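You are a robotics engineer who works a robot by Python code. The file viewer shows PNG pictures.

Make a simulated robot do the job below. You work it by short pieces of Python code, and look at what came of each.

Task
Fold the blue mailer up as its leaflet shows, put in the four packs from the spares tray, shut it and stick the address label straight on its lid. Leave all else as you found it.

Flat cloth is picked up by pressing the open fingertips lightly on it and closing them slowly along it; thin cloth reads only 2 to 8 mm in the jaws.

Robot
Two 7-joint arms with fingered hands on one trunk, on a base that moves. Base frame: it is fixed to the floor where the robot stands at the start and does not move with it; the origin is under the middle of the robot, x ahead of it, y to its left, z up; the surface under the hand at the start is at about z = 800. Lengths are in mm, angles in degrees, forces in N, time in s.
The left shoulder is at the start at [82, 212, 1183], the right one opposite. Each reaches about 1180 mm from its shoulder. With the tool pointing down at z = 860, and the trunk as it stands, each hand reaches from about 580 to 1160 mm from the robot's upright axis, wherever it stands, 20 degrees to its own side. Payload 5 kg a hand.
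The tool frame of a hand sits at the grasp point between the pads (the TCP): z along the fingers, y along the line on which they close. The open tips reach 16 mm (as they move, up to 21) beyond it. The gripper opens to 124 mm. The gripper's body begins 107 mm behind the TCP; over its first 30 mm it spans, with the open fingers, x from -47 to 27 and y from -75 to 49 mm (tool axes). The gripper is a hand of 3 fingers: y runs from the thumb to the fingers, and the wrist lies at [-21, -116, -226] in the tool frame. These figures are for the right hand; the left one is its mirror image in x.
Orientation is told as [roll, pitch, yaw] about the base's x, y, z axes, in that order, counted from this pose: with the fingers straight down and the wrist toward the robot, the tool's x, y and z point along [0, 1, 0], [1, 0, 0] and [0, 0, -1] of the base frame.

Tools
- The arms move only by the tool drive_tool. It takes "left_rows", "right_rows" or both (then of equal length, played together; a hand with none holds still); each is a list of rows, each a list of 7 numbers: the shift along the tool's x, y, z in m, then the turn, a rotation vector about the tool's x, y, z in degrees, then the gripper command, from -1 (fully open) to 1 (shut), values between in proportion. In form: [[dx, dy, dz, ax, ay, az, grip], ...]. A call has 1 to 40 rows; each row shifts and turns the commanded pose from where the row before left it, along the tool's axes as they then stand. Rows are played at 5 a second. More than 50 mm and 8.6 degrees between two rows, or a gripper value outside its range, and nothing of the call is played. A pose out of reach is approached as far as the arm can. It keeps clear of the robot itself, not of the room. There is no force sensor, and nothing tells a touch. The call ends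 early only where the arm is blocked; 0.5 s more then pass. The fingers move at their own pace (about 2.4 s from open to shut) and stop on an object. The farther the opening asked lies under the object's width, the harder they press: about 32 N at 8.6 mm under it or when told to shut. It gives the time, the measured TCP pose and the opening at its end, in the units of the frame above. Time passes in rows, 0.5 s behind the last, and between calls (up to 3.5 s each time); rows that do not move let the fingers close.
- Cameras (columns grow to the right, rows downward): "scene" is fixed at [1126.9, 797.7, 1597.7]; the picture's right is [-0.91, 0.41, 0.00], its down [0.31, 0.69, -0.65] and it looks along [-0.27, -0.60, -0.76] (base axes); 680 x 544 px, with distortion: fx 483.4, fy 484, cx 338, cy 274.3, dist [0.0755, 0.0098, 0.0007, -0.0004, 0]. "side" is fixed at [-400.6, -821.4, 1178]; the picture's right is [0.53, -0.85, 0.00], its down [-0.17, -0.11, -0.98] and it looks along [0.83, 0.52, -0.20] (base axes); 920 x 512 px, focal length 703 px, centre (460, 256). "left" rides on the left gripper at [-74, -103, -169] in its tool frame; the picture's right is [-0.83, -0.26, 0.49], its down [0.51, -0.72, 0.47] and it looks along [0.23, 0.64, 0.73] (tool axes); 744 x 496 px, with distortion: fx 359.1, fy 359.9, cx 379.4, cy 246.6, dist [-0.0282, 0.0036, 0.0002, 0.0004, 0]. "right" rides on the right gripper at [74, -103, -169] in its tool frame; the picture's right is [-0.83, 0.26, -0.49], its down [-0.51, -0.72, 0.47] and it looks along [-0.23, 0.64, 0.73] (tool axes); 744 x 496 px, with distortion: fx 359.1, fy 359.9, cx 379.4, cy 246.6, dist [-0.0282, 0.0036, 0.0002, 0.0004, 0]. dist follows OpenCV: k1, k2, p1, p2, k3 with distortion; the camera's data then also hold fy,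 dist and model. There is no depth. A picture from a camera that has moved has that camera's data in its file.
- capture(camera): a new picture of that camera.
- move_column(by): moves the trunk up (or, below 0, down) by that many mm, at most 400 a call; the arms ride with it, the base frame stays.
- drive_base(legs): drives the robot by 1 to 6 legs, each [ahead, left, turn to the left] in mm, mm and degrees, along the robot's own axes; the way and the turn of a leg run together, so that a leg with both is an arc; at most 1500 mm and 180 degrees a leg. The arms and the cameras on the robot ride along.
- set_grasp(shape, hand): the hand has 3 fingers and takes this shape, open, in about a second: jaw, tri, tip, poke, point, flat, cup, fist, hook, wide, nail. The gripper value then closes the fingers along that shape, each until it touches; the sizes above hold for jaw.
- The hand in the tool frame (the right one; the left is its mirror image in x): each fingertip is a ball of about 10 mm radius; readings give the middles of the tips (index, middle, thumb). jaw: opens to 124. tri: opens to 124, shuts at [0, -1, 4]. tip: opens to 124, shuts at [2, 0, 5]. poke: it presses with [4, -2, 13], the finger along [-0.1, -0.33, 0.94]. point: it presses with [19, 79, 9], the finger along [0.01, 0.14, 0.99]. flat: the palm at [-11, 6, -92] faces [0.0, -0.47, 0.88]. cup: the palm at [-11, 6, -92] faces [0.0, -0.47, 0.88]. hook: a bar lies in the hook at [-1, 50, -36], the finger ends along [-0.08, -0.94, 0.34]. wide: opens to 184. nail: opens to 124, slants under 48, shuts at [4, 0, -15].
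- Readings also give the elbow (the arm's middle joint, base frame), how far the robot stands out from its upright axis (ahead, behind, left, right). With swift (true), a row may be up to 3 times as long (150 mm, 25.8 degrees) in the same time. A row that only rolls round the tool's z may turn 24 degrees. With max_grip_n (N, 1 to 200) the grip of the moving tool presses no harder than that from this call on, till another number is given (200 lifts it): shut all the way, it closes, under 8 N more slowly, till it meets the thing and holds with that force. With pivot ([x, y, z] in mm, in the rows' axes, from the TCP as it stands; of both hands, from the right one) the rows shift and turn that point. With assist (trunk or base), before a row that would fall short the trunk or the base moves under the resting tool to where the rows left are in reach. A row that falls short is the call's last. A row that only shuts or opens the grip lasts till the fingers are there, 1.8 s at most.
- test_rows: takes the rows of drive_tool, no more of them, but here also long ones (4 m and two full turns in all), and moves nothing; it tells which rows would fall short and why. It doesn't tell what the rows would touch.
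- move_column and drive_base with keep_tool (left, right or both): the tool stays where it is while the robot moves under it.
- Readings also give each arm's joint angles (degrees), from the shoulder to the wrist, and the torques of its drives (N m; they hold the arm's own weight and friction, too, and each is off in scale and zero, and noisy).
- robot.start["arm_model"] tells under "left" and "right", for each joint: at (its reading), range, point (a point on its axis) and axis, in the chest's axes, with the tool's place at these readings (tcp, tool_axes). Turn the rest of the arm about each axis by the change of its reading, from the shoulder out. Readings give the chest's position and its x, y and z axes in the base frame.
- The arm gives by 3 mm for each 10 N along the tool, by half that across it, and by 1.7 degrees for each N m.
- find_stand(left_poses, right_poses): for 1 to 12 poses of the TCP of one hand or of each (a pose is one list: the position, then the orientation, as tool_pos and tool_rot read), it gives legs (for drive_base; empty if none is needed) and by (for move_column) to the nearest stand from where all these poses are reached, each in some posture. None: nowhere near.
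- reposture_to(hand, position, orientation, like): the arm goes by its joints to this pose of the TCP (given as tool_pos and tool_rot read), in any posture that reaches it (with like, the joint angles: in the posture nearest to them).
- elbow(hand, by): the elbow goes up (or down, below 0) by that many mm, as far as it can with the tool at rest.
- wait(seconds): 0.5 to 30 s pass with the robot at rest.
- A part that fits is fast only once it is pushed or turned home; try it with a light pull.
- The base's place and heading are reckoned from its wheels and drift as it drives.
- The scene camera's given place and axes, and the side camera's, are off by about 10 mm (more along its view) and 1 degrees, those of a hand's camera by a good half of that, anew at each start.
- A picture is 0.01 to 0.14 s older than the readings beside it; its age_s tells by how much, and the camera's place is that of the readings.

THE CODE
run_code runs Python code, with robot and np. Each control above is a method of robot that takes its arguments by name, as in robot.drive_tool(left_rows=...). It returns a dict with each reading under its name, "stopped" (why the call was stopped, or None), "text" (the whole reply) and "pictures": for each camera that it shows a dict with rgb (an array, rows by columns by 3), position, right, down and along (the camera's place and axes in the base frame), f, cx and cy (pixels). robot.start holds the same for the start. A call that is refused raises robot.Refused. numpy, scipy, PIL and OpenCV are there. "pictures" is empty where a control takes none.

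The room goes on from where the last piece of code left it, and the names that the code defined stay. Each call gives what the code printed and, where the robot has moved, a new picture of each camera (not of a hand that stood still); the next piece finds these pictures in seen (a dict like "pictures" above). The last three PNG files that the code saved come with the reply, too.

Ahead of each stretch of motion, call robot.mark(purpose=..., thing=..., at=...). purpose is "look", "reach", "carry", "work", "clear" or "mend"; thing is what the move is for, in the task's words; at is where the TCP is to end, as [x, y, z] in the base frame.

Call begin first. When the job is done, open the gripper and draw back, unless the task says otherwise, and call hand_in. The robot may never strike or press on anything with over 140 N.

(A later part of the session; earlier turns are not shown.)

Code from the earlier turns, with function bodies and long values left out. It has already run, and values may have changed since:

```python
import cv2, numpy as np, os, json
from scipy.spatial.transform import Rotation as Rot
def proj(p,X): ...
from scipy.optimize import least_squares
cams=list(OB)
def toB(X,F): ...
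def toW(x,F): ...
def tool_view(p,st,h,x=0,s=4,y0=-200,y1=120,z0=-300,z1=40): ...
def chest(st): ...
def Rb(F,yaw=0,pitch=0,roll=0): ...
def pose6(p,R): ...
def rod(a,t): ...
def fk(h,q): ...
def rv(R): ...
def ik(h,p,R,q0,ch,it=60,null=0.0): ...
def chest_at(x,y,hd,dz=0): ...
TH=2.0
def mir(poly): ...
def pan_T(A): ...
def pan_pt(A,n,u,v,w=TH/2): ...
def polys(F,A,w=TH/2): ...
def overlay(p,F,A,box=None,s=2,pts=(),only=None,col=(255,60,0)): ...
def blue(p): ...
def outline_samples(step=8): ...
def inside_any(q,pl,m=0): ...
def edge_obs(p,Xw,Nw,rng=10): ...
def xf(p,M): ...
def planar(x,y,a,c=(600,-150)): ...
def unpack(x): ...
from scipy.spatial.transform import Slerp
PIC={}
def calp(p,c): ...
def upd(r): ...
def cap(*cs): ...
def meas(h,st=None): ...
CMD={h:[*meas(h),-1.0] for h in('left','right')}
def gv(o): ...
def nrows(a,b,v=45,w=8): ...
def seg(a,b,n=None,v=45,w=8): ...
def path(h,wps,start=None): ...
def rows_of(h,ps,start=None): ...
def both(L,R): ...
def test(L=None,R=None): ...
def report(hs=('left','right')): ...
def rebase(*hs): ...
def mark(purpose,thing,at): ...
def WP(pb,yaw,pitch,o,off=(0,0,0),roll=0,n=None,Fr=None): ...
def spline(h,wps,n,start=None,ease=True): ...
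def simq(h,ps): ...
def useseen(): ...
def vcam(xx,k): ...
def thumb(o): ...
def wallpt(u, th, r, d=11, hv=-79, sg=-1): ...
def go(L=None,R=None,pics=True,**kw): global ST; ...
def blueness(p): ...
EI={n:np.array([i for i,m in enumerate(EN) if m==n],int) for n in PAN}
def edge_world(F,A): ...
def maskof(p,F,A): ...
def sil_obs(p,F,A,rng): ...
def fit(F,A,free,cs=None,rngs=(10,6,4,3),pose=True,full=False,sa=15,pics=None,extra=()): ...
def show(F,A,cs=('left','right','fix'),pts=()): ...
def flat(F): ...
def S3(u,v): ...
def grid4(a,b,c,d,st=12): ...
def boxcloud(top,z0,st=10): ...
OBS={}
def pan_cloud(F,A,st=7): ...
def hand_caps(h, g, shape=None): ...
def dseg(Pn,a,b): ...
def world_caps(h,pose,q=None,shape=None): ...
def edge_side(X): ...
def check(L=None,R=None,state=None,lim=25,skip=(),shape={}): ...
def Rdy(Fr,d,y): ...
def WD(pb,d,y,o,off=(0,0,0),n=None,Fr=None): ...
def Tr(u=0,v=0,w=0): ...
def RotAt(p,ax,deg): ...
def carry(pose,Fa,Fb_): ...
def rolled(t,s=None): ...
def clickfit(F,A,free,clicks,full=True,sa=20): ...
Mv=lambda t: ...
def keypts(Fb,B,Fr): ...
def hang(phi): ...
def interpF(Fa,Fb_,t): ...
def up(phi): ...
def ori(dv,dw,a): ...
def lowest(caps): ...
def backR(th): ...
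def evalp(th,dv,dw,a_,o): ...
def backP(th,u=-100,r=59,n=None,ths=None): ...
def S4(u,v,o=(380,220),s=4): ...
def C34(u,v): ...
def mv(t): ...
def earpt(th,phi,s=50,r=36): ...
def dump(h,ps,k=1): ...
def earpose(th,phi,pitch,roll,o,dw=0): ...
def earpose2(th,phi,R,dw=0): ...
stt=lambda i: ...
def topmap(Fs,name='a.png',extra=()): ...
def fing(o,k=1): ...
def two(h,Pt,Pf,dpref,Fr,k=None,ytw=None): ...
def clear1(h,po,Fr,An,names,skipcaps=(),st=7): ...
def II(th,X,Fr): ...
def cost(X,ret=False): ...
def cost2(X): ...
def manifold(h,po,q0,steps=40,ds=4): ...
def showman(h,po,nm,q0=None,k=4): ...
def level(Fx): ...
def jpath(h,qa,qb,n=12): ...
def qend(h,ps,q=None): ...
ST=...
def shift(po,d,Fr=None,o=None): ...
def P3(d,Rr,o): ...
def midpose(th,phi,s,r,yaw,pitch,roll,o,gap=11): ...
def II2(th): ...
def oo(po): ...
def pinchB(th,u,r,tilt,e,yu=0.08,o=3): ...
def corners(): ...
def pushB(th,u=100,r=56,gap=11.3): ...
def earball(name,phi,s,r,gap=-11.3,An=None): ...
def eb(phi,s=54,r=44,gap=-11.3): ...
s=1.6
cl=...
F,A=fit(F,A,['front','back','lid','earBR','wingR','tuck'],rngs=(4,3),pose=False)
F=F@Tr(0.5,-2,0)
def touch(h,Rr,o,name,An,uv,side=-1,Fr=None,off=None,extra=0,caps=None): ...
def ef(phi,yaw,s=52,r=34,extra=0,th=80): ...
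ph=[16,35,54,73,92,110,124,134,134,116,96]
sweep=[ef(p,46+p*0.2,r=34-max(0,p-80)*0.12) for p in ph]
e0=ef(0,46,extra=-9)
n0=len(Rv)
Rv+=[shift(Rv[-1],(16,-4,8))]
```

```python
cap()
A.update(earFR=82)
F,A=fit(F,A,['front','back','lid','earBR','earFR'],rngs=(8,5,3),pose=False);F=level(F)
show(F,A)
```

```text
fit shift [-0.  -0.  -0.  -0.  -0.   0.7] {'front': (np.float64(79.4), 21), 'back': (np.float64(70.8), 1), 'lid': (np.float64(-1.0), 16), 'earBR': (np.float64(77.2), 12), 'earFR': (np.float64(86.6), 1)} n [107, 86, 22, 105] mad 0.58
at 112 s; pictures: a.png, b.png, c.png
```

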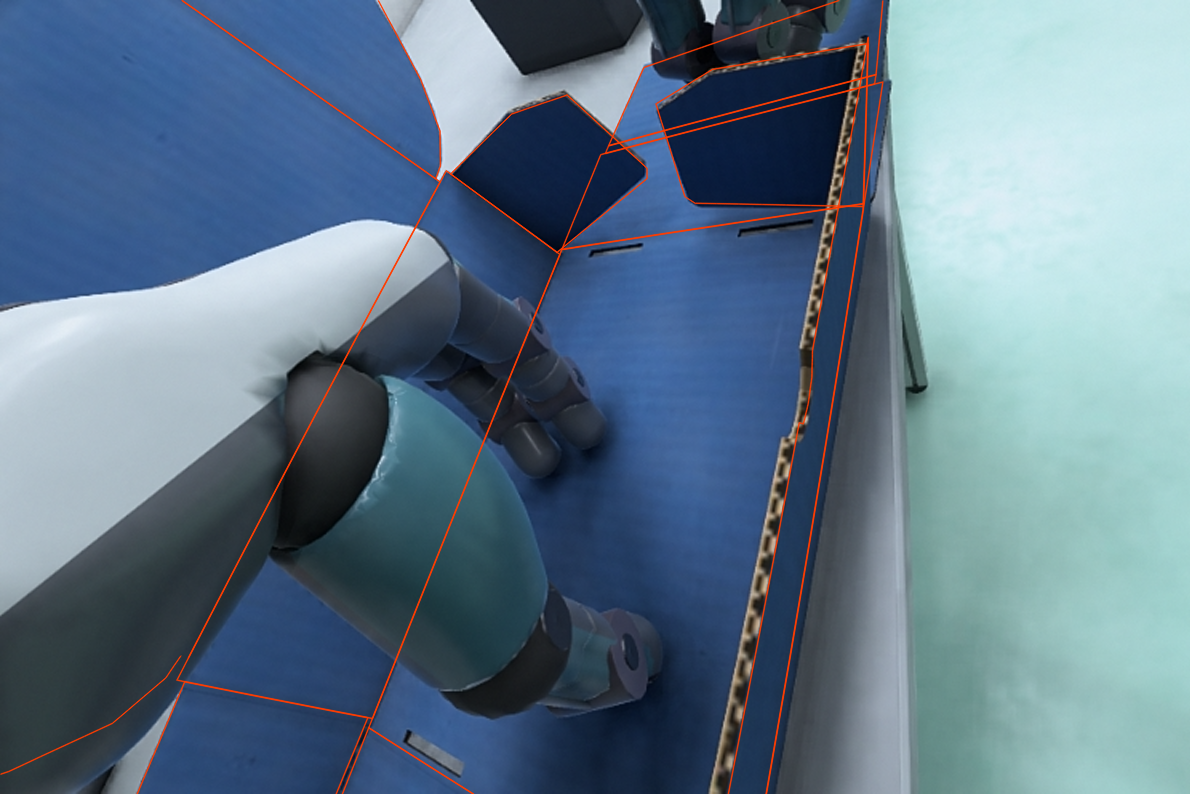

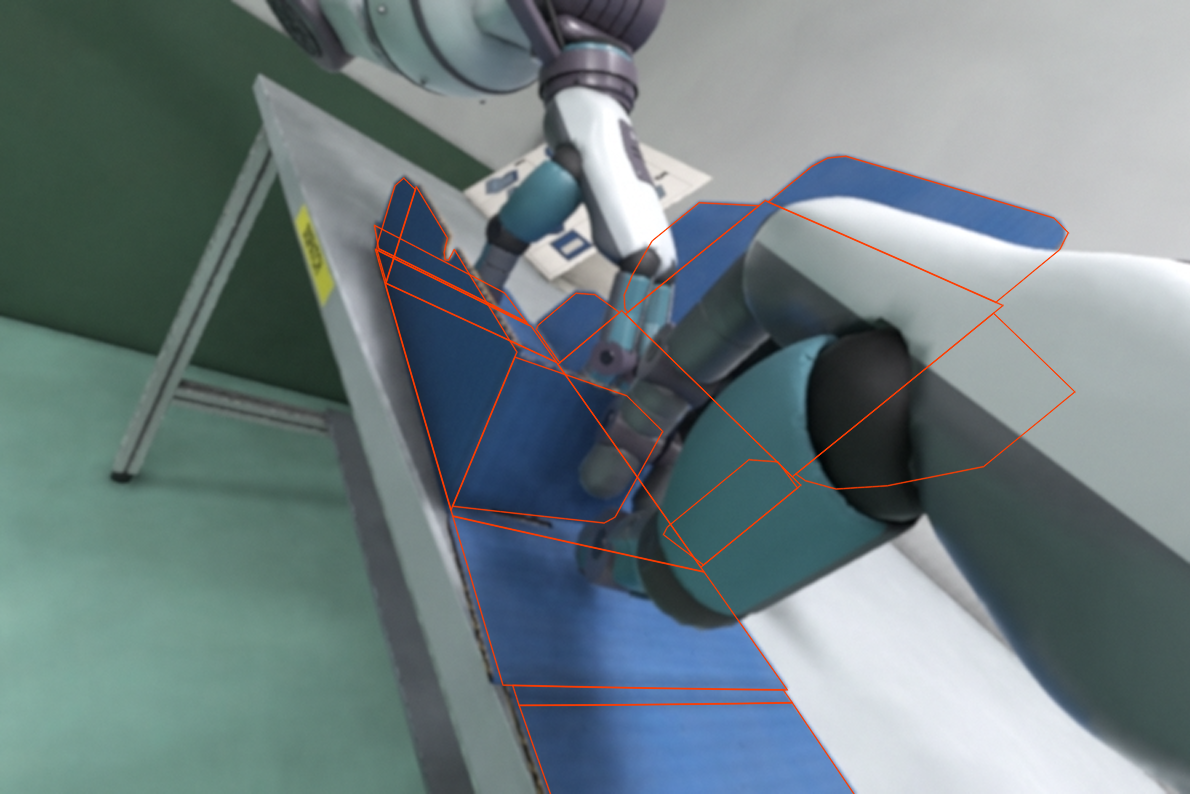

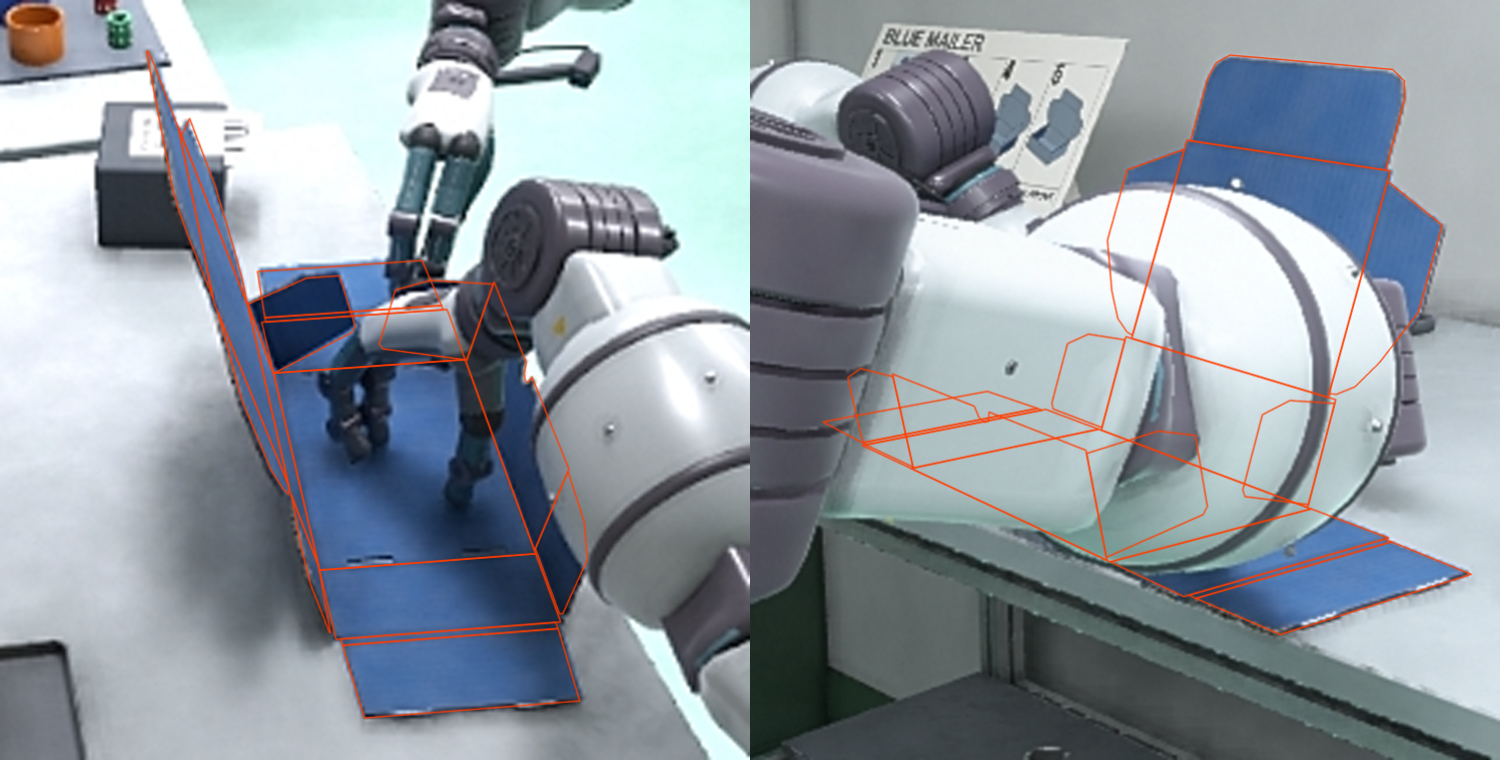

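```python
def fit(F,A,free,cs=None,rngs=(10,6,4,3),pose=True,full=False,sa=15,clicks=()):
    pics=[PIC[c] for c in (cs or cams)];ip=list(range(6)) if full else ([0,1,5] if pose else [])
    def st(x):
        z=np.zeros(6);z[ip]=x[:len(ip)];M=np.eye(4);M[:3,:3]=Rot.from_rotvec(np.radians(z[3:6])).as_matrix();M[:3,3]=z[:3]
        B=dict(A);B.update({n:A.get(n,0)+x[len(ip)+i] for i,n in enumerate(free)});return F@M,B
    x=np.zeros(len(ip)+len(free));s0=np.r_[np.array([10,10,10,5,5,5.])[ip],[sa]*len(free)]
    for rng in rngs:
        Fx,B=st(x);ob=[]
        for p in pics:
            o=sil_obs(p,Fx,B,rng if p['f']<400 else max(3,rng*0.6))
            if o: ob.append((p,np.array([a[0] for a in o]),np.array([a[1] for a in o]),np.array([a[2] for a in o])))
        def r(x):
            Fx,B=st(x);X,_=edge_world(Fx,B)
            e=[(proj(PIC[c],toW(pan_pt(B,n,u,v),Fx))-uv)/1.5 for c,n,u,v,uv in clicks]
            return np.concatenate([x/s0]+[((proj(p,X[i])-uv)*n).sum(1)/(1.5 if p['f']<400 else 0.8) for p,i,uv,n in ob]+e*6)
        x=least_squares(r,x,loss='cauchy').x
    Fx,B=st(x);cnt={n:sum(np.isin(i,EI[n]).sum() for _,i,_,_ in ob) for n in free}
    print('fit shift',x[:len(ip)],{n:(round(float(B[n]),1),int(cnt[n])) for n in free},'n',[len(o[1]) for o in ob],'mad',np.median(abs(r(x)[len(x):])).round(2))
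    return Fx,B
F=F@RotAt([0,0,0],[0,0,1],-0.6);A.update(front=81,back=69.5,lid=1.5)
Fn=F@Tr(-8,30,0)@RotAt([0,0,0],[0,0,1],-3)
c0=tuple(CMD['left'])
Ld=[c0]*3+[carry(c0,F,interpF(F,Fn,t)) for t in(0.12,0.36,0.64,0.88,1)]
pre=WP((52,-93,118),6,8,46,Fr=Fn)
Rv=spline('right',[shift(tuple(CMD['right']),(2,-6,55),o=16),WP((130,-62,128),42,20,32),pre],10)
check(Ld,Rv,lambda i:(interpF(F,Fn,np.clip((i-2)/5,0,1)),A));test(Ld,Rv)
simq('right',Rv+path('right',[WP((52,-84,36),0,8,46,Fr=Fn)],Rv[-1]))
```

```text
near ('left', 'idx', 'table') -6.4 row 0
  near ('left', 'mid', 'table') -6.4 row 0
  near ('left', 'thb', 'table') -6.4 row 0
  near ('left', 'mid', 'base') -7.2 row 3
  near ('left', 'thb', 'base') -7.0 row 5
  near ('left', 'idx', 'base') -7.2 row 6
  joints {'left': (23, 0, array([ 81.,  43., -60., 121.,  48., -71.,  28.])), 'right': (0, 4, array([  93.,   70.,  -69.,  128., -101.,   33.,  172.]))} {'left': array([ 82.,  43., -60., 116.,  52., -67.,  21.]), 'right': array([  50.,   -4.,  -16.,  139., -164.,  111.,  172.])}
11 rows: right hand would fall short: row 10, 11 (row 10: joint 5, 7 at its end (1 is at the shoulder); short by 19.0 mm and 7.0 degrees; another posture of the arm reaches the last pose; with assist the robot looks for a place from which the rows are in reach)
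left fingertips at the last pose, as now bent (base frame): [[571.0, -131.0, 803.0], [594.0, -125.0, 803.0], [556.0, -45.0, 804.0]]
right fingertips at the last pose, as now bent (base frame): [[472.0, -124.0, 917.0], [465.0, -147.0, 917.0], [444.0, -124.0, 915.0]]
right [  39.   -5.  -16.  137. -164.   98.  172.] 170 0 [  68. -506.  -94.]
at 112 s; pictures: scene, side
```

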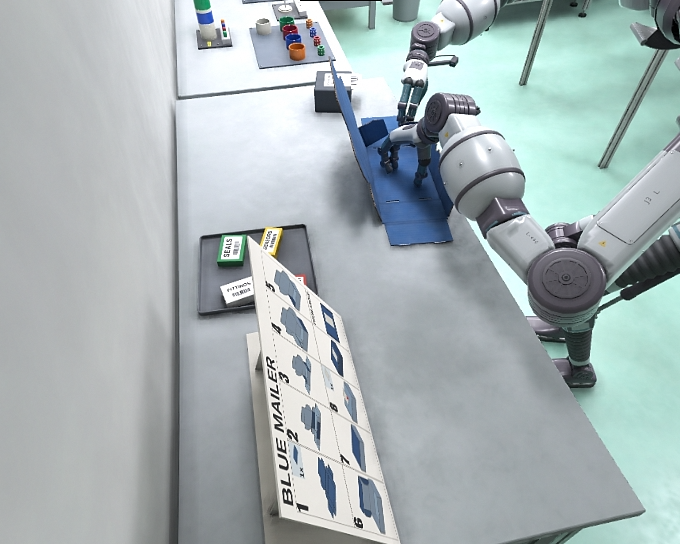

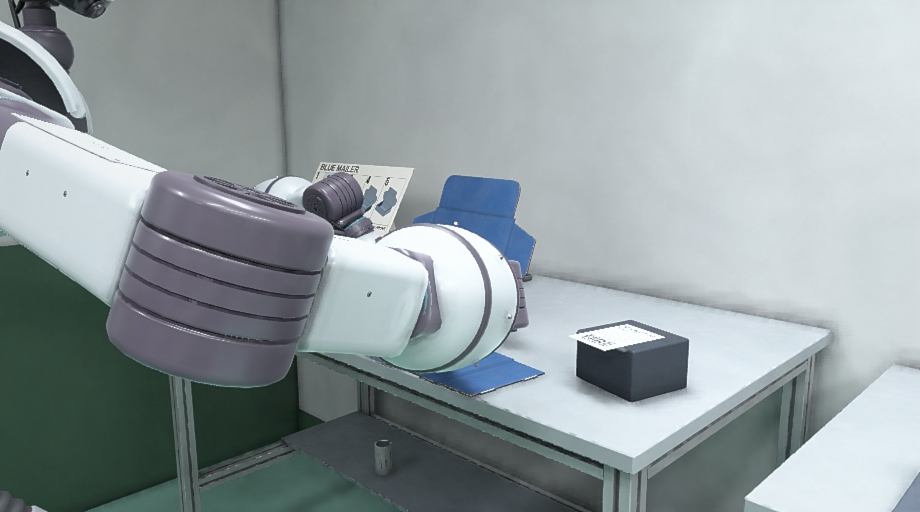

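```python
def jrows(h,start,qa,end,qlike,n=None,amp=None):
    """rows from start to end whose poses follow a straight joint move"""
    qb=ik(h,end[0],end[1],qlike,chest(ST),it=200)[0];jp=jpath(h,qa,qb,24)
    e0=start[0]-jp[0][0];e1=end[0]-jp[-1][0];r0=rv(start[1]@jp[0][1].T);r1=rv(end[1]@jp[-1][1].T);W=[]
    for i,(p,Rr,q) in enumerate(jp[1:]):
        t=(i+1)/24;lin=start[0]+(end[0]-start[0])*t;pp=p+e0*(1-t)+e1*t
        if amp is not None: pp=lin+(pp-lin)*amp
        W.append((pp,Rot.from_rotvec(r0*(1-t)+r1*t).as_matrix()@Rr,start[2]+(end[2]-start[2])*t))
    return W,qb
up=shift(tuple(CMD['right']),(4,-6,62),o=14)
qa=qend('right',[up])
for ql in([95,50,-80,128,38,-70,75],[75,45,-58,128,25,-80,55],[110,50,-95,128,40,-60,85]):
    W,qb=jrows('right',up,qa,pre,ql);Rv=spline('right',[up]+W[2::3],10)
    print(np.round(qa),np.round(qb),len(Rv));dump(0,Rv,3);simq('right',Rv);print(robot.test_rows(right_rows=rows_of('right',Rv))['text'][:200])
```

```text
[101.  70. -83. 112. -31.  35. 101.] [104.  47. -79. 138.  37. -84.  73.] 15
0 [163.6 -49.5  75.9] d [-51.  24. -83.] y [-75.  35.  56.] g 0.85
3 [122.5 -11.  149.7] d [-56.  36. -74.] y [-62.  41.  67.] g 0.71
6 [ 65.9  50.8 206.2] d [-52.  55. -65.] y [-31.  59.  75.] g 0.57
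9 [ 40.1  45.2 182.8] d [-33.  50. -80.] y [-10.  83.  55.] g 0.42
12 [ 34.7 -21.9 135.5] d [-12.  27. -95.] y [-5. 96. 28.] g 0.31
right [ 140.   43. -118.  138.   40.  -67.   95.] 0 6 [ 469. -321.  477.]
every row is in reach
right fingertips at the last pose, as now bent (base frame): [[473.0, -124.0, 917.0], [466.0, -147.0, 917.0], [444.0, -124.0, 915.0]]
[101.  70. -83. 112. -31.  35. 101.] [ 82.  40. -55. 138.  32. -95.  58.] 16
0 [163.6 -49.4  75.8] d [-51.  24. -83.] y [-75.  35.  56.] g 0.85
3 [124.8 -11.3 145.8] d [-55.  38. -74.] y [-64.  38.  67.] g 0.72
6 [ 67.9  59.5 208.7] d [-50.  61. -62.] y [-36.  50.  79.] g 0.6
9 [ 48.6  69.5 198.8] d [-30.  62. -72.] y [-10.  73.  67.] g 0.46
12 [ 39.4   7.2 148. ] d [-13.  38. -91.] y [-3. 92. 39.] g 0.34
15 [ 39.1 -65.6 118. ] d [ -1.  14. -99.] y [-5. 99. 14.] g 0.26
right [ 125.   47. -101.  138.   40.  -75.   85.] 0 6 [ 490. -330.  387.]
every row is in reach
right fingertips at the last pose, as now bent (base frame): [[472.0, -124.0, 917.0], [466.0, -147.0, 917.0], [444.0, -124.0, 915.0]]
[101.  70. -83. 112. -31.  35. 101.] [119.  48. -95. 138.  39. -77.  82.] 14
0 [163.7 -49.6  77.3] d [-51.  24. -83.] y [-75.  35.  56.] g 0.85
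3 [114.9  -9.8 154.7] d [-57.  36. -74.] y [-61.  42.  67.] g 0.71
6 [ 47.2  46.  205.3] d [-52.  50. -69.] y [-29.  66.  70.] g 0.54
9 [ 23.8  20.6 168.3] d [-31.  40. -86.] y [-11.  89.  45.] g 0.39
12 [ 33.2 -46.  125.9] d [ -7.  19. -98.] y [-6. 98. 20.] g 0.28
right [ 151.   37. -130.  138.   39.  -60.  105.] 0 6 [ 434. -314.  552.]
every row is in reach
right fingertips at the last pose, as now bent (base frame): [[472.0, -123.0, 917.0], [465.0, -146.0, 917.0], [444.0, -124.0, 915.0]]
at 112 s; pictures: scene, side
```

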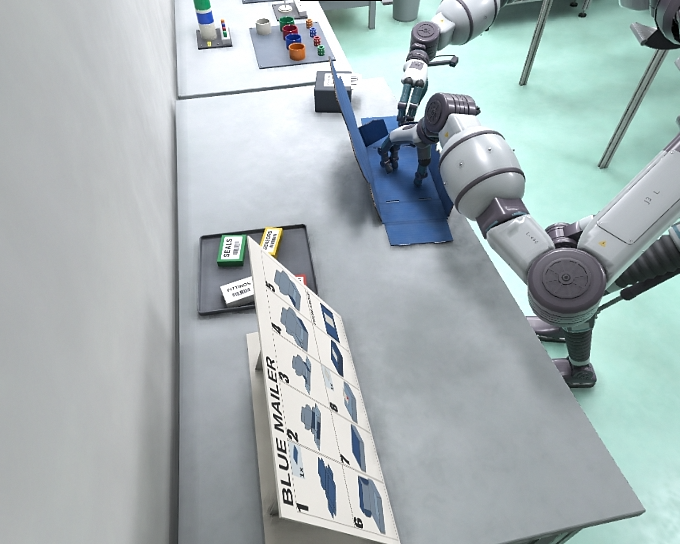

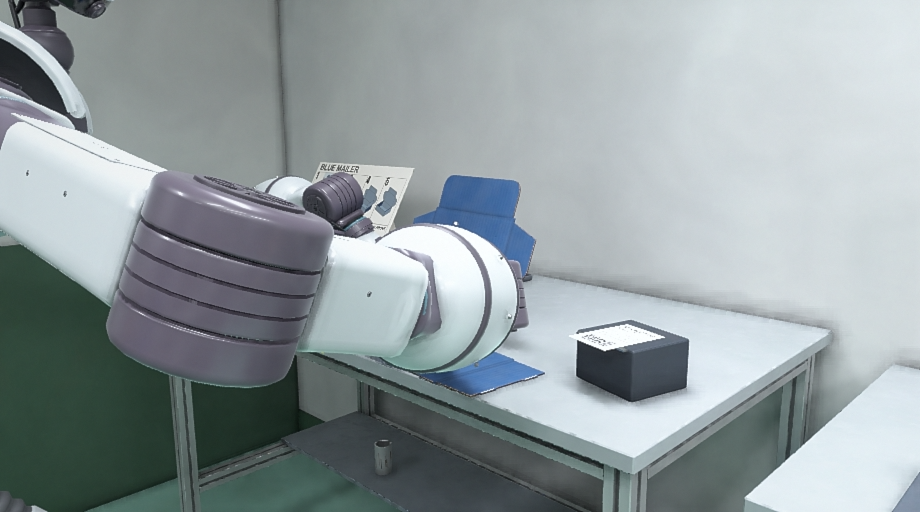

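```python
def simall(h,ps,q=None):
    q=np.array(ST[h+'_joint angles'] if q is None else q,float);ch=chest(ST);mm=999;ee=0;dq=0;Q=[];cur=None
    for p,R,g in ps:
        q2,e,m,el=ik(h,p,R,q,ch,it=25);dq=max(dq,abs(q2-q).max());q=q2;mm=min(mm,m);ee=max(ee,e);Q.append(q)
    return q,ee,mm,dq,Q
def via_search(h,pre_w,end,nmin=6,N=120,seed=0,pos=30,rot=22,mmin=5,start=None,q=None,post=(),ts=(0.5,),clear=None):
    rs=np.random.RandomState(seed);a=pre_w[-1] if pre_w else (start or tuple(CMD[h]));out=[]
    for k in range(N):
        W=[];pen=0
        for t in ts:
            dp=rs.randn(3)*pos*(k>0)*rs.rand();dp[2]=abs(dp[2]);dr=rs.randn(3)*rot*(k>0)*rs.rand()
            Rm=Rot.from_rotvec(np.radians(dr)).as_matrix()@Slerp([0,1],Rot.from_matrix([a[1],end[1]]))(t).as_matrix()
            W.append((a[0]+(end[0]-a[0])*t+dp,Rm,a[2]+(end[2]-a[2])*t));pen+=np.linalg.norm(dp)/40+np.linalg.norm(dr)/20
        ps=spline(h,list(pre_w)+W+[end]+list(post),nmin,start);qq,e,m,dq,Q=simall(h,ps,q)
        if e<2 and m>=mmin and (clear is None or clear(ps,Q)): out.append((len(ps)+pen+max(0,dq-18)/4,ps,np.round(qq),round(m),round(dq)))
    out.sort(key=lambda t:t[0]);print([(round(o[0],1),len(o[1]),o[2].tolist(),o[3],o[4]) for o in out[:3]]);return [o[1] for o in out]
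up=shift(tuple(CMD['right']),(2,-6,62),o=14)
pre=WP((52,-95,114),6,12,46,Fr=Fn)
cands=via_search('right',[up],pre,8,N=250,mmin=4)
for Rv in cands[:2]: dump(0,Rv,2);print(robot.test_rows(right_rows=rows_of('right',Rv))['text'][:150])
```

```text
[]
at 112 s; pictures: none, as the robot has not moved
```

```python
def pinchF(u,r,th,e,o,Fr=None,lean=None):
    a=np.radians((90-th) if lean is None else lean);y_=np.array([0,np.cos(a),np.sin(a)]);upv=np.cross([1,0,0],y_);e=np.radians(e)
    return WD(wallpt(u,th,r,0,-79.5,-1),-np.sign(u)*np.cos(e)*np.array([1,0,0])-np.sin(e)*upv,y_,o,off=(0,-1,3),Fr=Fr)
for e in(40,48,55,62):
  for lean in(0,8,16):
    pf=pinchF(45,42,82,e,46,Fn,lean);pr=(pf[0]-pf[1][:,2]*30+np.array([0,0,48]),pf[1],pf[2])
    Rv=spline('right',[up,pr,pf],10);q,er,m,dq,Q=simall('right',Rv)
    lift=[carry(pf,Fn,Fn@RotAt([0,79,0],[1,0,0],-t)) for t in(5,10,15)]
    q2,er2,m2,dq2,_=simall('right',lift,q)
    print(e,lean,len(Rv),np.round(q),round(er),round(m),round(dq),'lift',np.round(q2),round(er2),round(m2))
```

```text
40 0 15 [ 137.   52. -139.  126.  -22.  -17.  172.] 0 0 14 lift [ 151.   43. -147.  122.    0.   -3.  172.] 2 0
40 8 14 [ 131.   55. -134.  127.  -31.  -22.  170.] 0 2 14 lift [ 147.   47. -143.  124.   -9.  -10.  172.] 0 0
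40 16 13 [ 111.   62. -113.  127.  -27.  -21.  152.] 0 13 9 lift [ 136.   55. -131.  126.    2.  -15.  147.] 0 16
48 0 14 [ 142.   48. -142.  128.   -4.  -21.  155.] 25 0 23 lift [ 157.   36. -147.  122.   23.   -5.  151.] 58 0
48 8 14 [ 140.   49. -143.  129.  -20.  -28.  163.] 6 0 23 lift [ 154.   41. -147.  125.    5.  -12.  161.] 18 0
48 16 13 [ 134.   53. -138.  130.  -28.  -33.  160.] 0 5 17 lift [ 150.   45. -145.  128.   -5.  -20.  161.] 0 2
55 0 14 [ 145.   46. -141.  129.   10.  -26.  141.] 44 0 27 lift [ 160.   33. -147.  123.   52.   -8.  123.] 67 0
55 8 13 [ 143.   47. -142.  131.   -6.  -33.  150.] 16 0 32 lift [ 156.   38. -147.  126.   24.  -16.  141.] 18 0
55 16 13 [ 140.   47. -143.  133.  -19.  -40.  154.] 1 0 29 lift [ 154.   41. -147.  129.    6.  -23.  152.] 4 0
62 0 14 [  43.  -23.    8.  130. -164.  108.  172.] 183 0 65 lift [  56.  -22.    7.  124. -164.  115.  172.] 137 0
62 8 13 [ 145.   43. -143.  133.    3.  -38.  142.] 25 0 36 lift [ 158.   35. -147.  126.   38.  -20.  128.] 10 0
62 16 13 [ 142.   44. -143.  134.   -9.  -45.  146.] 5 0 29 lift [ 156.   37. -147.  130.   18.  -27.  141.] 2 0
at 112 s; pictures: none, as the robot has not moved
```

```python
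Fn=F@Tr(-16,52,0)@RotAt([0,0,0],[0,0,1],-4)
pre=WP((48,-95,112),5,12,46,Fr=Fn);pf=WP((48,-85,38),0,8,46,Fr=Fn)
res=[]
for p1 in(36,42,48):
  for y2,p2 in((30,38),(30,46),(15,38),(15,46),(40,46)):
    for v2 in(-60,-30):
      W=[WP((158,-48,108),60,p1,14),WP((105,v2,135),y2,p2,30,Fr=Fn),pre]
      Rv=spline('right',W,8);q,er,m,dq,Q=simall('right',Rv+path('right',[pf],Rv[-1]))
      if er<2 and m>0: res.append((len(Rv)+dq/5,p1,y2,p2,v2,len(Rv),np.round(q).tolist(),round(m),round(dq),Rv))
res.sort(key=lambda t:t[0])
for r in res[:6]: print(r[:-1])
Rv=res[0][-1];print(robot.test_rows(right_rows=rows_of('right',Rv+path('right',[pf],Rv[-1])))['text'][:150])
```

```text
(np.float64(14.974931596020507), 42, 40, 46, -30, 12, [122.0, 40.0, -110.0, 131.0, 31.0, -76.0, 98.0], 8, 15)
(np.float64(14.987122835808208), 36, 40, 46, -30, 12, [132.0, 36.0, -121.0, 131.0, 32.0, -71.0, 106.0], 8, 15)
(np.float64(15.06743692430182), 42, 40, 46, -60, 12, [118.0, 41.0, -105.0, 131.0, 30.0, -78.0, 94.0], 6, 15)
(np.float64(15.077410163292386), 36, 40, 46, -60, 12, [129.0, 37.0, -117.0, 131.0, 32.0, -73.0, 103.0], 6, 15)
(np.float64(15.87070341159426), 42, 30, 46, -30, 13, [113.0, 42.0, -100.0, 131.0, 29.0, -80.0, 91.0], 8, 14)
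(np.float64(15.94337592059404), 48, 40, 46, -30, 13, [112.0, 42.0, -99.0, 131.0, 29.0, -80.0, 90.0], 8, 15)
every row is in reach
right fingertips at the last pose, as now bent (base frame): [[505.0, -123.0, 837.0], [495.0, -145.0, 837.0], [477.0, -120.0, 83
at 112 s; pictures: scene, side
```

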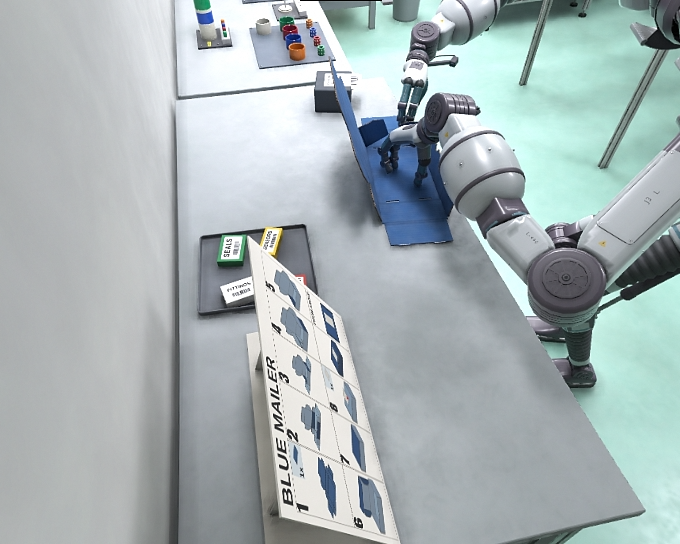

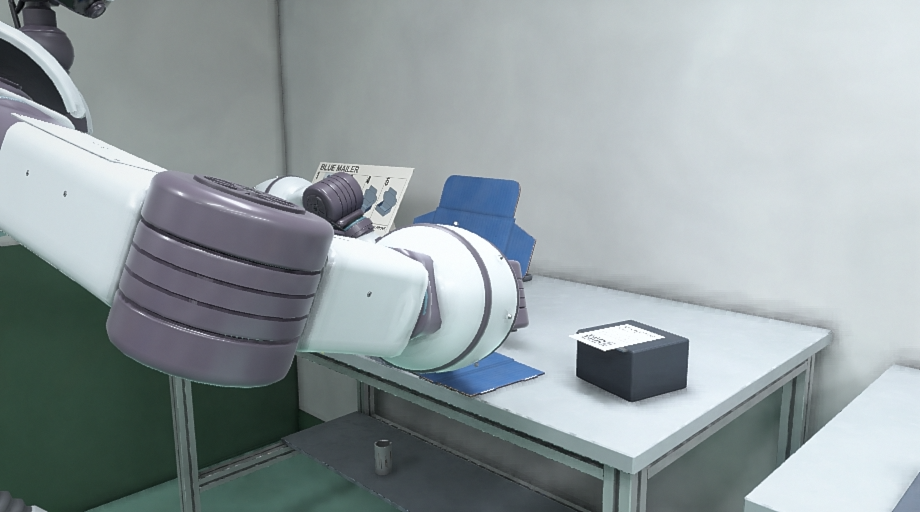

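```python
c0=tuple(CMD['left']);ts=[0,0.06,0.22,0.45,0.68,0.88,1]
Ld=[carry(c0,F,interpF(F,Fn,t)) for t in ts]
check(Ld,Rv,lambda i:(interpF(F,Fn,ts[min(i,6)]),A))
print('box to dispenser',min(np.min(np.linalg.norm(OBS['disp'][:,None]-c[None,::3],axis=2)) for c in pan_cloud(Fn,A).values()))
```

```text
near ('left', 'idx', 'table') -6.4 row 0
  near ('left', 'mid', 'table') -6.4 row 0
  near ('left', 'thb', 'table') -6.4 row 0
  near ('left', 'thb', 'base') -6.6 row 3
  near ('left', 'idx', 'base') -6.3 row 4
  near ('left', 'mid', 'base') -5.8 row 6
  joints {'left': (23, 0, array([ 81.,  43., -60., 121.,  48., -71.,  28.])), 'right': (8, 11, array([ 128.,   43., -108.,  136.,   34.,  -75.,   93.]))} {'left': array([ 83.,  43., -60., 113.,  55., -66.,  17.]), 'right': array([ 128.,   43., -108.,  136.,   34.,  -75.,   93.])}
box to dispenser 49.42045769730397
at 112 s; pictures: none, as the robot has not moved
```

```python
mark('reach','blue mailer: front wall, to take over the hold',pf[0])
F=Fn.copy()
go(Ld,Rv)
```

```text
t 115.4
left B [-26.1  -7.8  16.4] err [ 3.  -4.4  9.4] rot [ 0.2 -0.1 -0. ] open 66.6 q [82.8, 43.2, -59.3, 113.9, 55.1, -66.8, 17.4] elbow [-519. -254.  162.]
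   tips [[12.9, 13.5, 11.8], [-1.4, 32.2, 11.7], [-60.3, -33.3, 12.3]] tool [[-7.5, 43.7, 4.7], [16.0, 44.1, 4.9], [1.2, -42.7, 4.0]] tq [22.89, 6.71, 6.45, -2.94, -0.8, -1.14, -1.28]
right B [ 47.  -95.5 113.1] err [-1.  -0.5  1.1] rot [ 0.  -0.1  0. ] open 45.9 q [118.7, 44.4, -97.9, 136.2, 32.5, -78.9, 87.3] elbow [ 513. -329.  355.]
   tips [[35.2, -62.2, 114.8], [59.0, -60.8, 115.8], [50.3, -127.8, 103.5]] tool [[8.9, 33.8, 5.4], [-15.0, 33.3, 4.3], [-0.4, -33.8, 2.6]] tq [30.74, 0.92, 15.77, 2.79, -1.42, 0.22, 0.36]
at 115 s; pictures: scene, right, left, side
```

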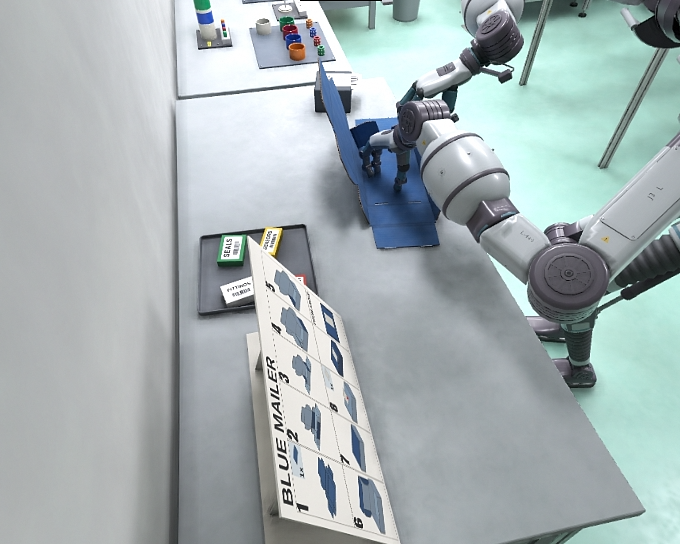

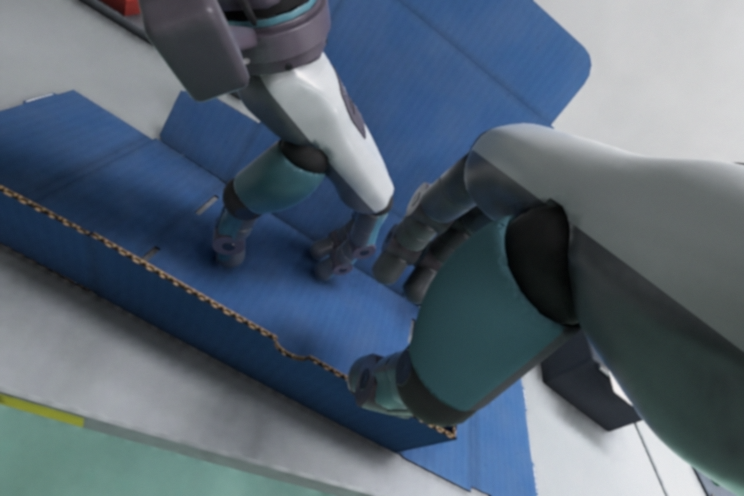

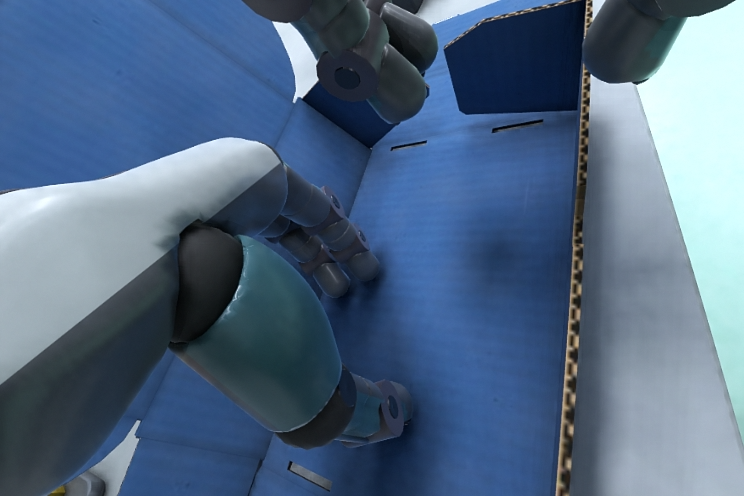

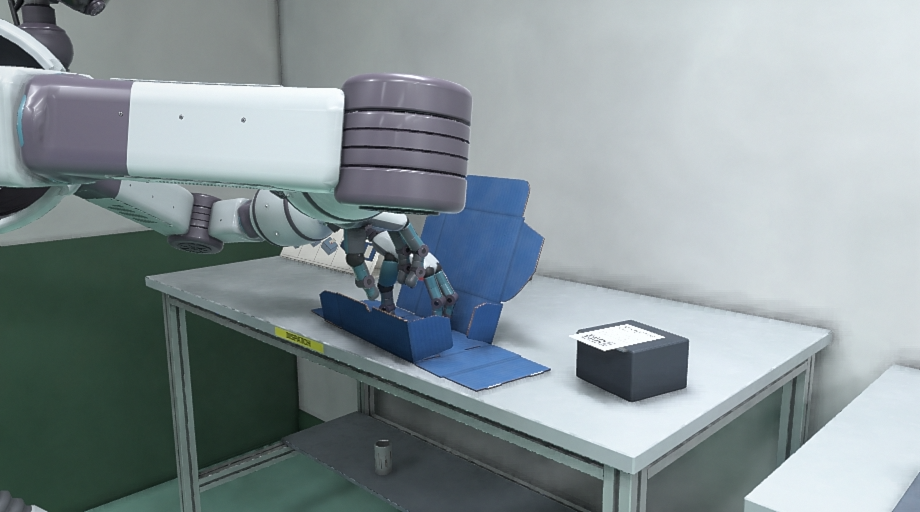

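```python
cap()
F,A=fit(F,A,['front','back','lid','earBR','earFR'],rngs=(12,8,5,3));corners()
show(F,A);report()
```

```text
fit shift [  9.5 -26.5   2.9] {'front': (109.0, 48), 'back': (67.0, 8), 'lid': (3.7, 9), 'earBR': (82.4, 14), 'earFR': (86.6, 0)} n [144, 130, 53, 38] mad 0.54
corner w [0.0, 0.0, 0.0, 0.0] edge [68, 34, 191, 225] yaw -20.8 pos in Fo [-3.6 -3.5 -0. ]
left B [-34.6  20.6  16.4] err [ 2.8 -4.6  9.4] rot [ 0.2 -0.1 -0. ] open 66.6 q [82.8, 43.2, -59.3, 113.9, 55.1, -66.8, 17.4] elbow [-540. -200.  162.]
   tips [[5.3, 39.8, 11.8], [-8.0, 59.2, 11.7], [-70.1, -3.2, 12.3]] tool [[-7.5, 43.7, 4.7], [16.0, 44.1, 4.9], [1.2, -42.7, 4.0]] tq [22.89, 6.71, 6.45, -2.94, -0.8, -1.14, -1.28]
right B [ 33.9 -70.7 113.1] err [-1.  -0.4  1.1] rot [ 0.  -0.1  0. ] open 45.9 q [118.7, 44.4, -97.9, 136.2, 32.5, -78.9, 87.3] elbow [ 488. -327.  355.]
   tips [[23.8, -36.9, 114.8], [47.7, -36.7, 115.8], [35.5, -103.2, 103.5]] tool [[8.9, 33.8, 5.4], [-15.0, 33.3, 4.3], [-0.4, -33.8, 2.6]] tq [30.74, 0.92, 15.77, 2.79, -1.42, 0.22, 0.36]
at 115 s; pictures: a.png, b.png, c.png
```

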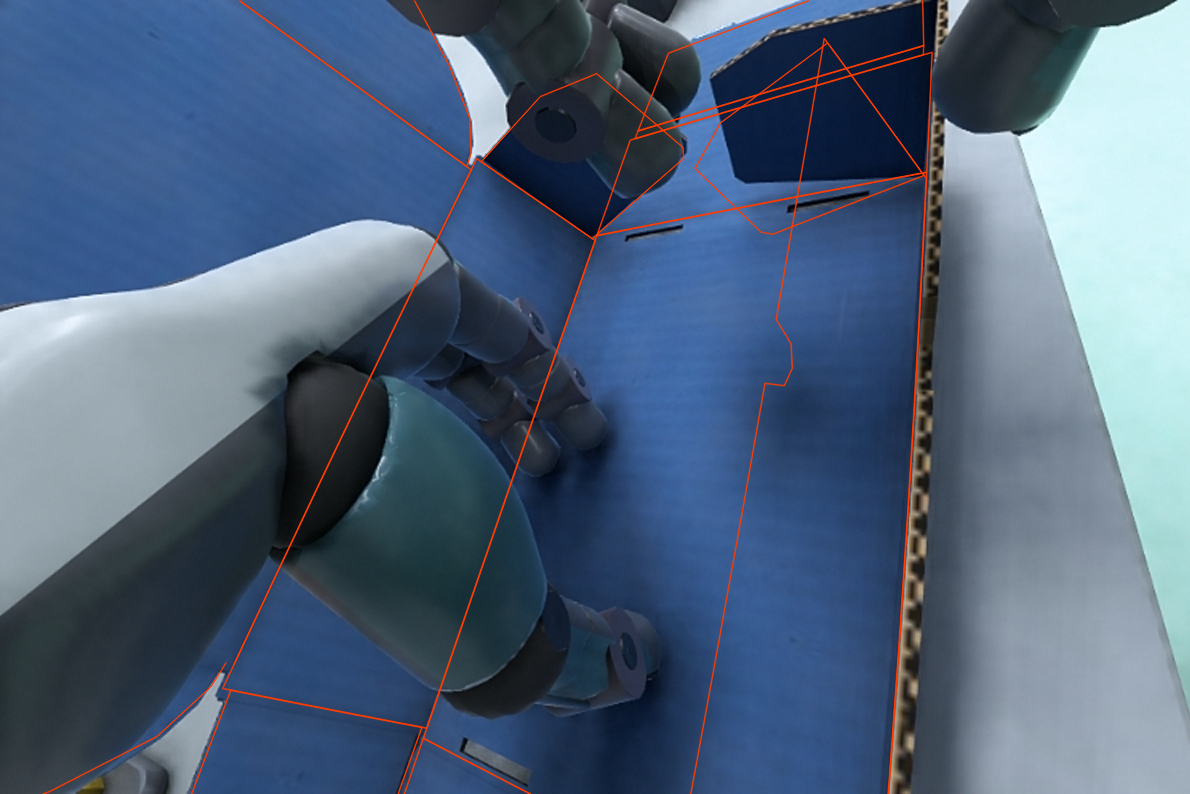

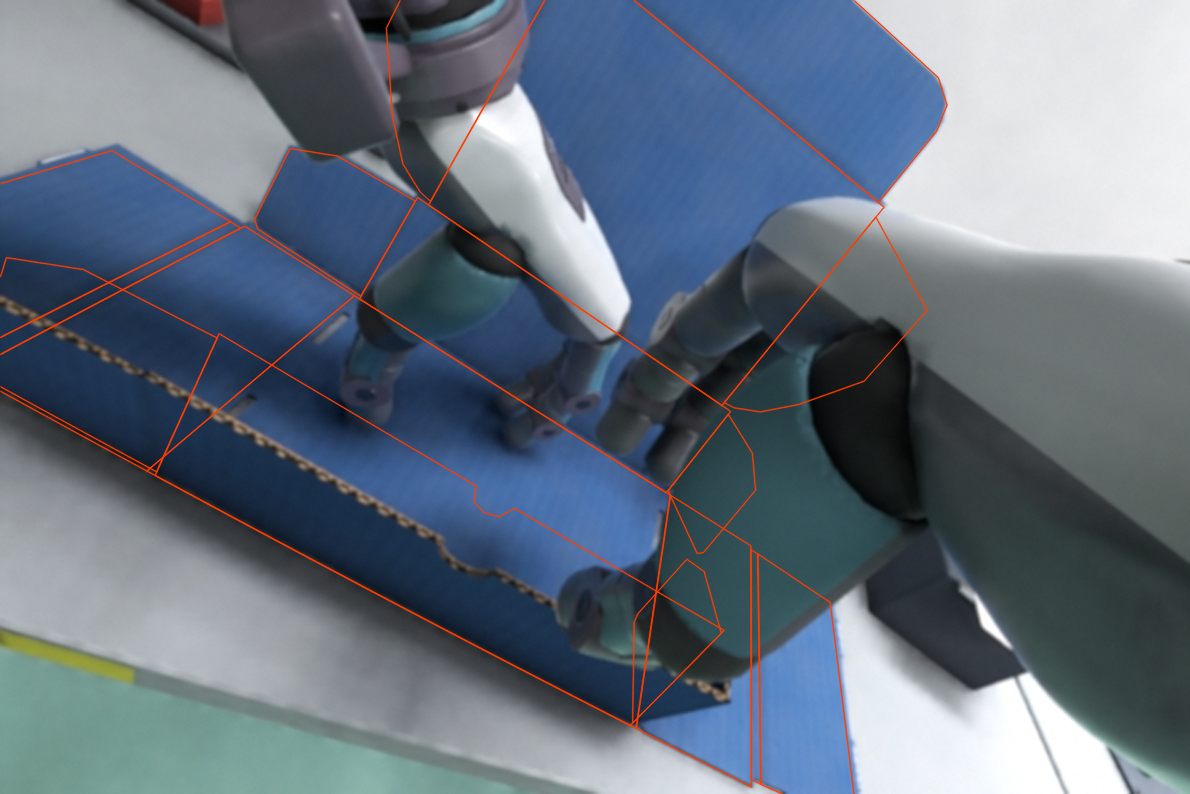

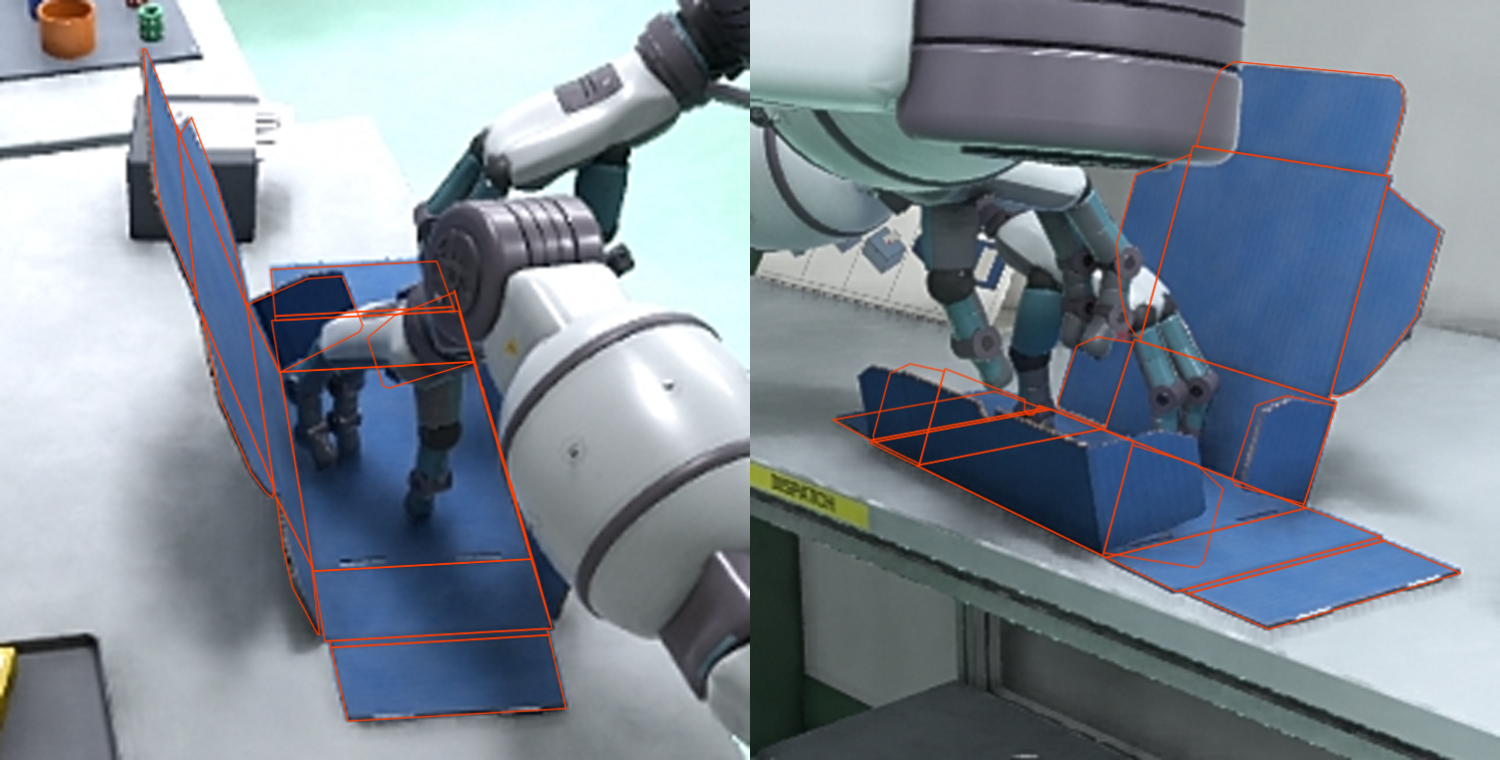

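```python
A.update(front=81,back=69.5,lid=1.5,earBR=78,earFR=86.6)
F,A=fit(F,A,['front','back','lid'],rngs=(5,4,3),sa=5);corners()
pf=pinchF(48,38,82,90,46,lean=6)
Rv=spline('right',[shift(pf,(0,-6,55)),pf],4);Rv+=[(pf[0],pf[1],1.0)]
pfp=(pf[0]+F[:3,:3]@[0,1,-6],pf[1],1.0);Rv+=[pfp]
def ebl(phi,yaw,s=52,r=36,extra=0): return touch('left',Rb(F,yaw,34,0),6,'earBL',dict(A,earBL=phi),(-119-s,79+r),extra=extra)
b0=ebl(0,-88,extra=-10)
c0=tuple(CMD['left'])
Lo=[c0]*5+spline('left',[shift(c0,(-6,-4,36),o=58),WP((-120,8,55),-62,12,36),WP((-235,40,50),-82,30,10),shift(b0,(-58,-12,8)),shift(b0,(-42,6,3))],10)
dump(0,Rv);dump(0,Lo);check(Lo,Rv,(F,A));test(Lo,Rv)
```

```text
fit shift [0.3 0.3 0. ] {'front': (79.3, 15), 'back': (67.7, 8), 'lid': (2.8, 9)} n [99, 150, 9, 38] mad 0.58
corner w [0.0, 0.0, 0.0, 0.0] edge [68, 35, 191, 225] yaw -20.8 pos in Fo [-3.4 -3.2 -0. ]
0 [ 44.  -85.  105.3] d [ -0.  15. -99.] y [-2. 99. 15.] g 0.26
1 [ 48.6 -89.9  90.1] d [ -0.  10. -99.] y [-0. 99. 10.] g 0.26
2 [ 49.1 -88.   65.5] d [ -0.  10. -99.] y [-0. 99. 10.] g 0.26
3 [ 48.  -84.1  41.7] d [ -0.  10. -99.] y [-0. 99. 10.] g 0.26
4 [ 48.  -84.1  41.7] d [ -0.  10. -99.] y [-0. 99. 10.] g 1.0
5 [ 48.  -83.1  35.7] d [ -0.  10. -99.] y [-0. 99. 10.] g 1.0
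0 [-37.7  24.9   7. ] d [  -0.    0. -100.] y [82. 58.  0.] g -0.06
1 [-37.7  24.9   7. ] d [  -0.    0. -100.] y [82. 58.  0.] g -0.06
2 [-37.7  24.9   7. ] d [  -0.    0. -100.] y [82. 58.  0.] g -0.06
3 [-37.7  24.9   7. ] d [  -0.    0. -100.] y [82. 58.  0.] g -0.06
4 [-37.7  24.9   7. ] d [  -0.    0. -100.] y [82. 58.  0.] g -0.06
5 [-41.1  21.9  37.5] d [  -0.    0. -100.] y [82. 58.  0.] g 0.03
6 [-59.8  16.9  49.1] d [   6.    3. -100.] y [84. 55.  6.] g 0.17
7 [-105.2    9.3   54.5] d [ 15.   8. -99.] y [86. 48. 17.] g 0.35
8 [-144.9    7.7   54.8] d [ 24.  10. -96.] y [88. 40. 26.] g 0.5
9 [-186.9   11.8   53.8] d [ 34.  10. -94.] y [89. 30. 35.] g 0.62
10 [-221.3   24.1   51.9] d [ 43.   9. -90.] y [88. 19. 44.] g 0.75
11 [-237.4   47.6   48.5] d [ 50.   6. -86.] y [85. 11. 51.] g 0.85
12 [-243.8   87.3   34.2] d [ 53.   4. -85.] y [84.  7. 53.] g 0.88
13 [-242.2  119.8   21.2] d [ 56.   2. -83.] y [83.  3. 56.] g 0.9
14 [-225.7  139.4   15.6] d [ 56.   2. -83.] y [83.  3. 56.] g 0.9
  near ('left', 'idx', 'base') -6.1 row 0
  near ('left', 'idx', 'table') -6.4 row 0
  near ('left', 'mid', 'base') -6.7 row 0
  near ('left', 'mid', 'back') 5.3 row 0
  near ('left', 'mid', 'table') -6.4 row 0
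  near ('left', 'thb', 'base') -7.6 row 0
  near ('left', 'thb', 'table') -6.4 row 0
  near ('right', 'thb', 'front') -0.8 row 4
  near ('right', 'idx', 'front') 2.3 row 5
  near ('right', 'mid', 'front') 2.0 row 5
  near ('left', 'wrist', 'leaflet') 17.7 row 14
  joints {'left': (24, 7, array([ 78.,  56., -53., 120.,  66., -53.,   6.])), 'right': (7, 0, array([119.,  46., -98., 137.,  36., -79.,  87.]))} {'left': array([ 72.,  51., -41.,  78., 130., -65., -80.]), 'right': array([ 114.,   45., -102.,  133.,   31.,  -77.,   88.])}
15 rows: every row is in reach
left fingertips at the last pose, as now bent (base frame): [[746.0, 13.0, 837.0], [768.0, 5.0, 838.0], [778.0, 78.0, 790.0]]
right fingertips at the last pose, as now bent (base frame): [[498.0, -133.0, 836.0], [489.0, -156.0, 836.0], [432.0, -119.0, 831.0]]
at 115 s; pictures: scene, side
```

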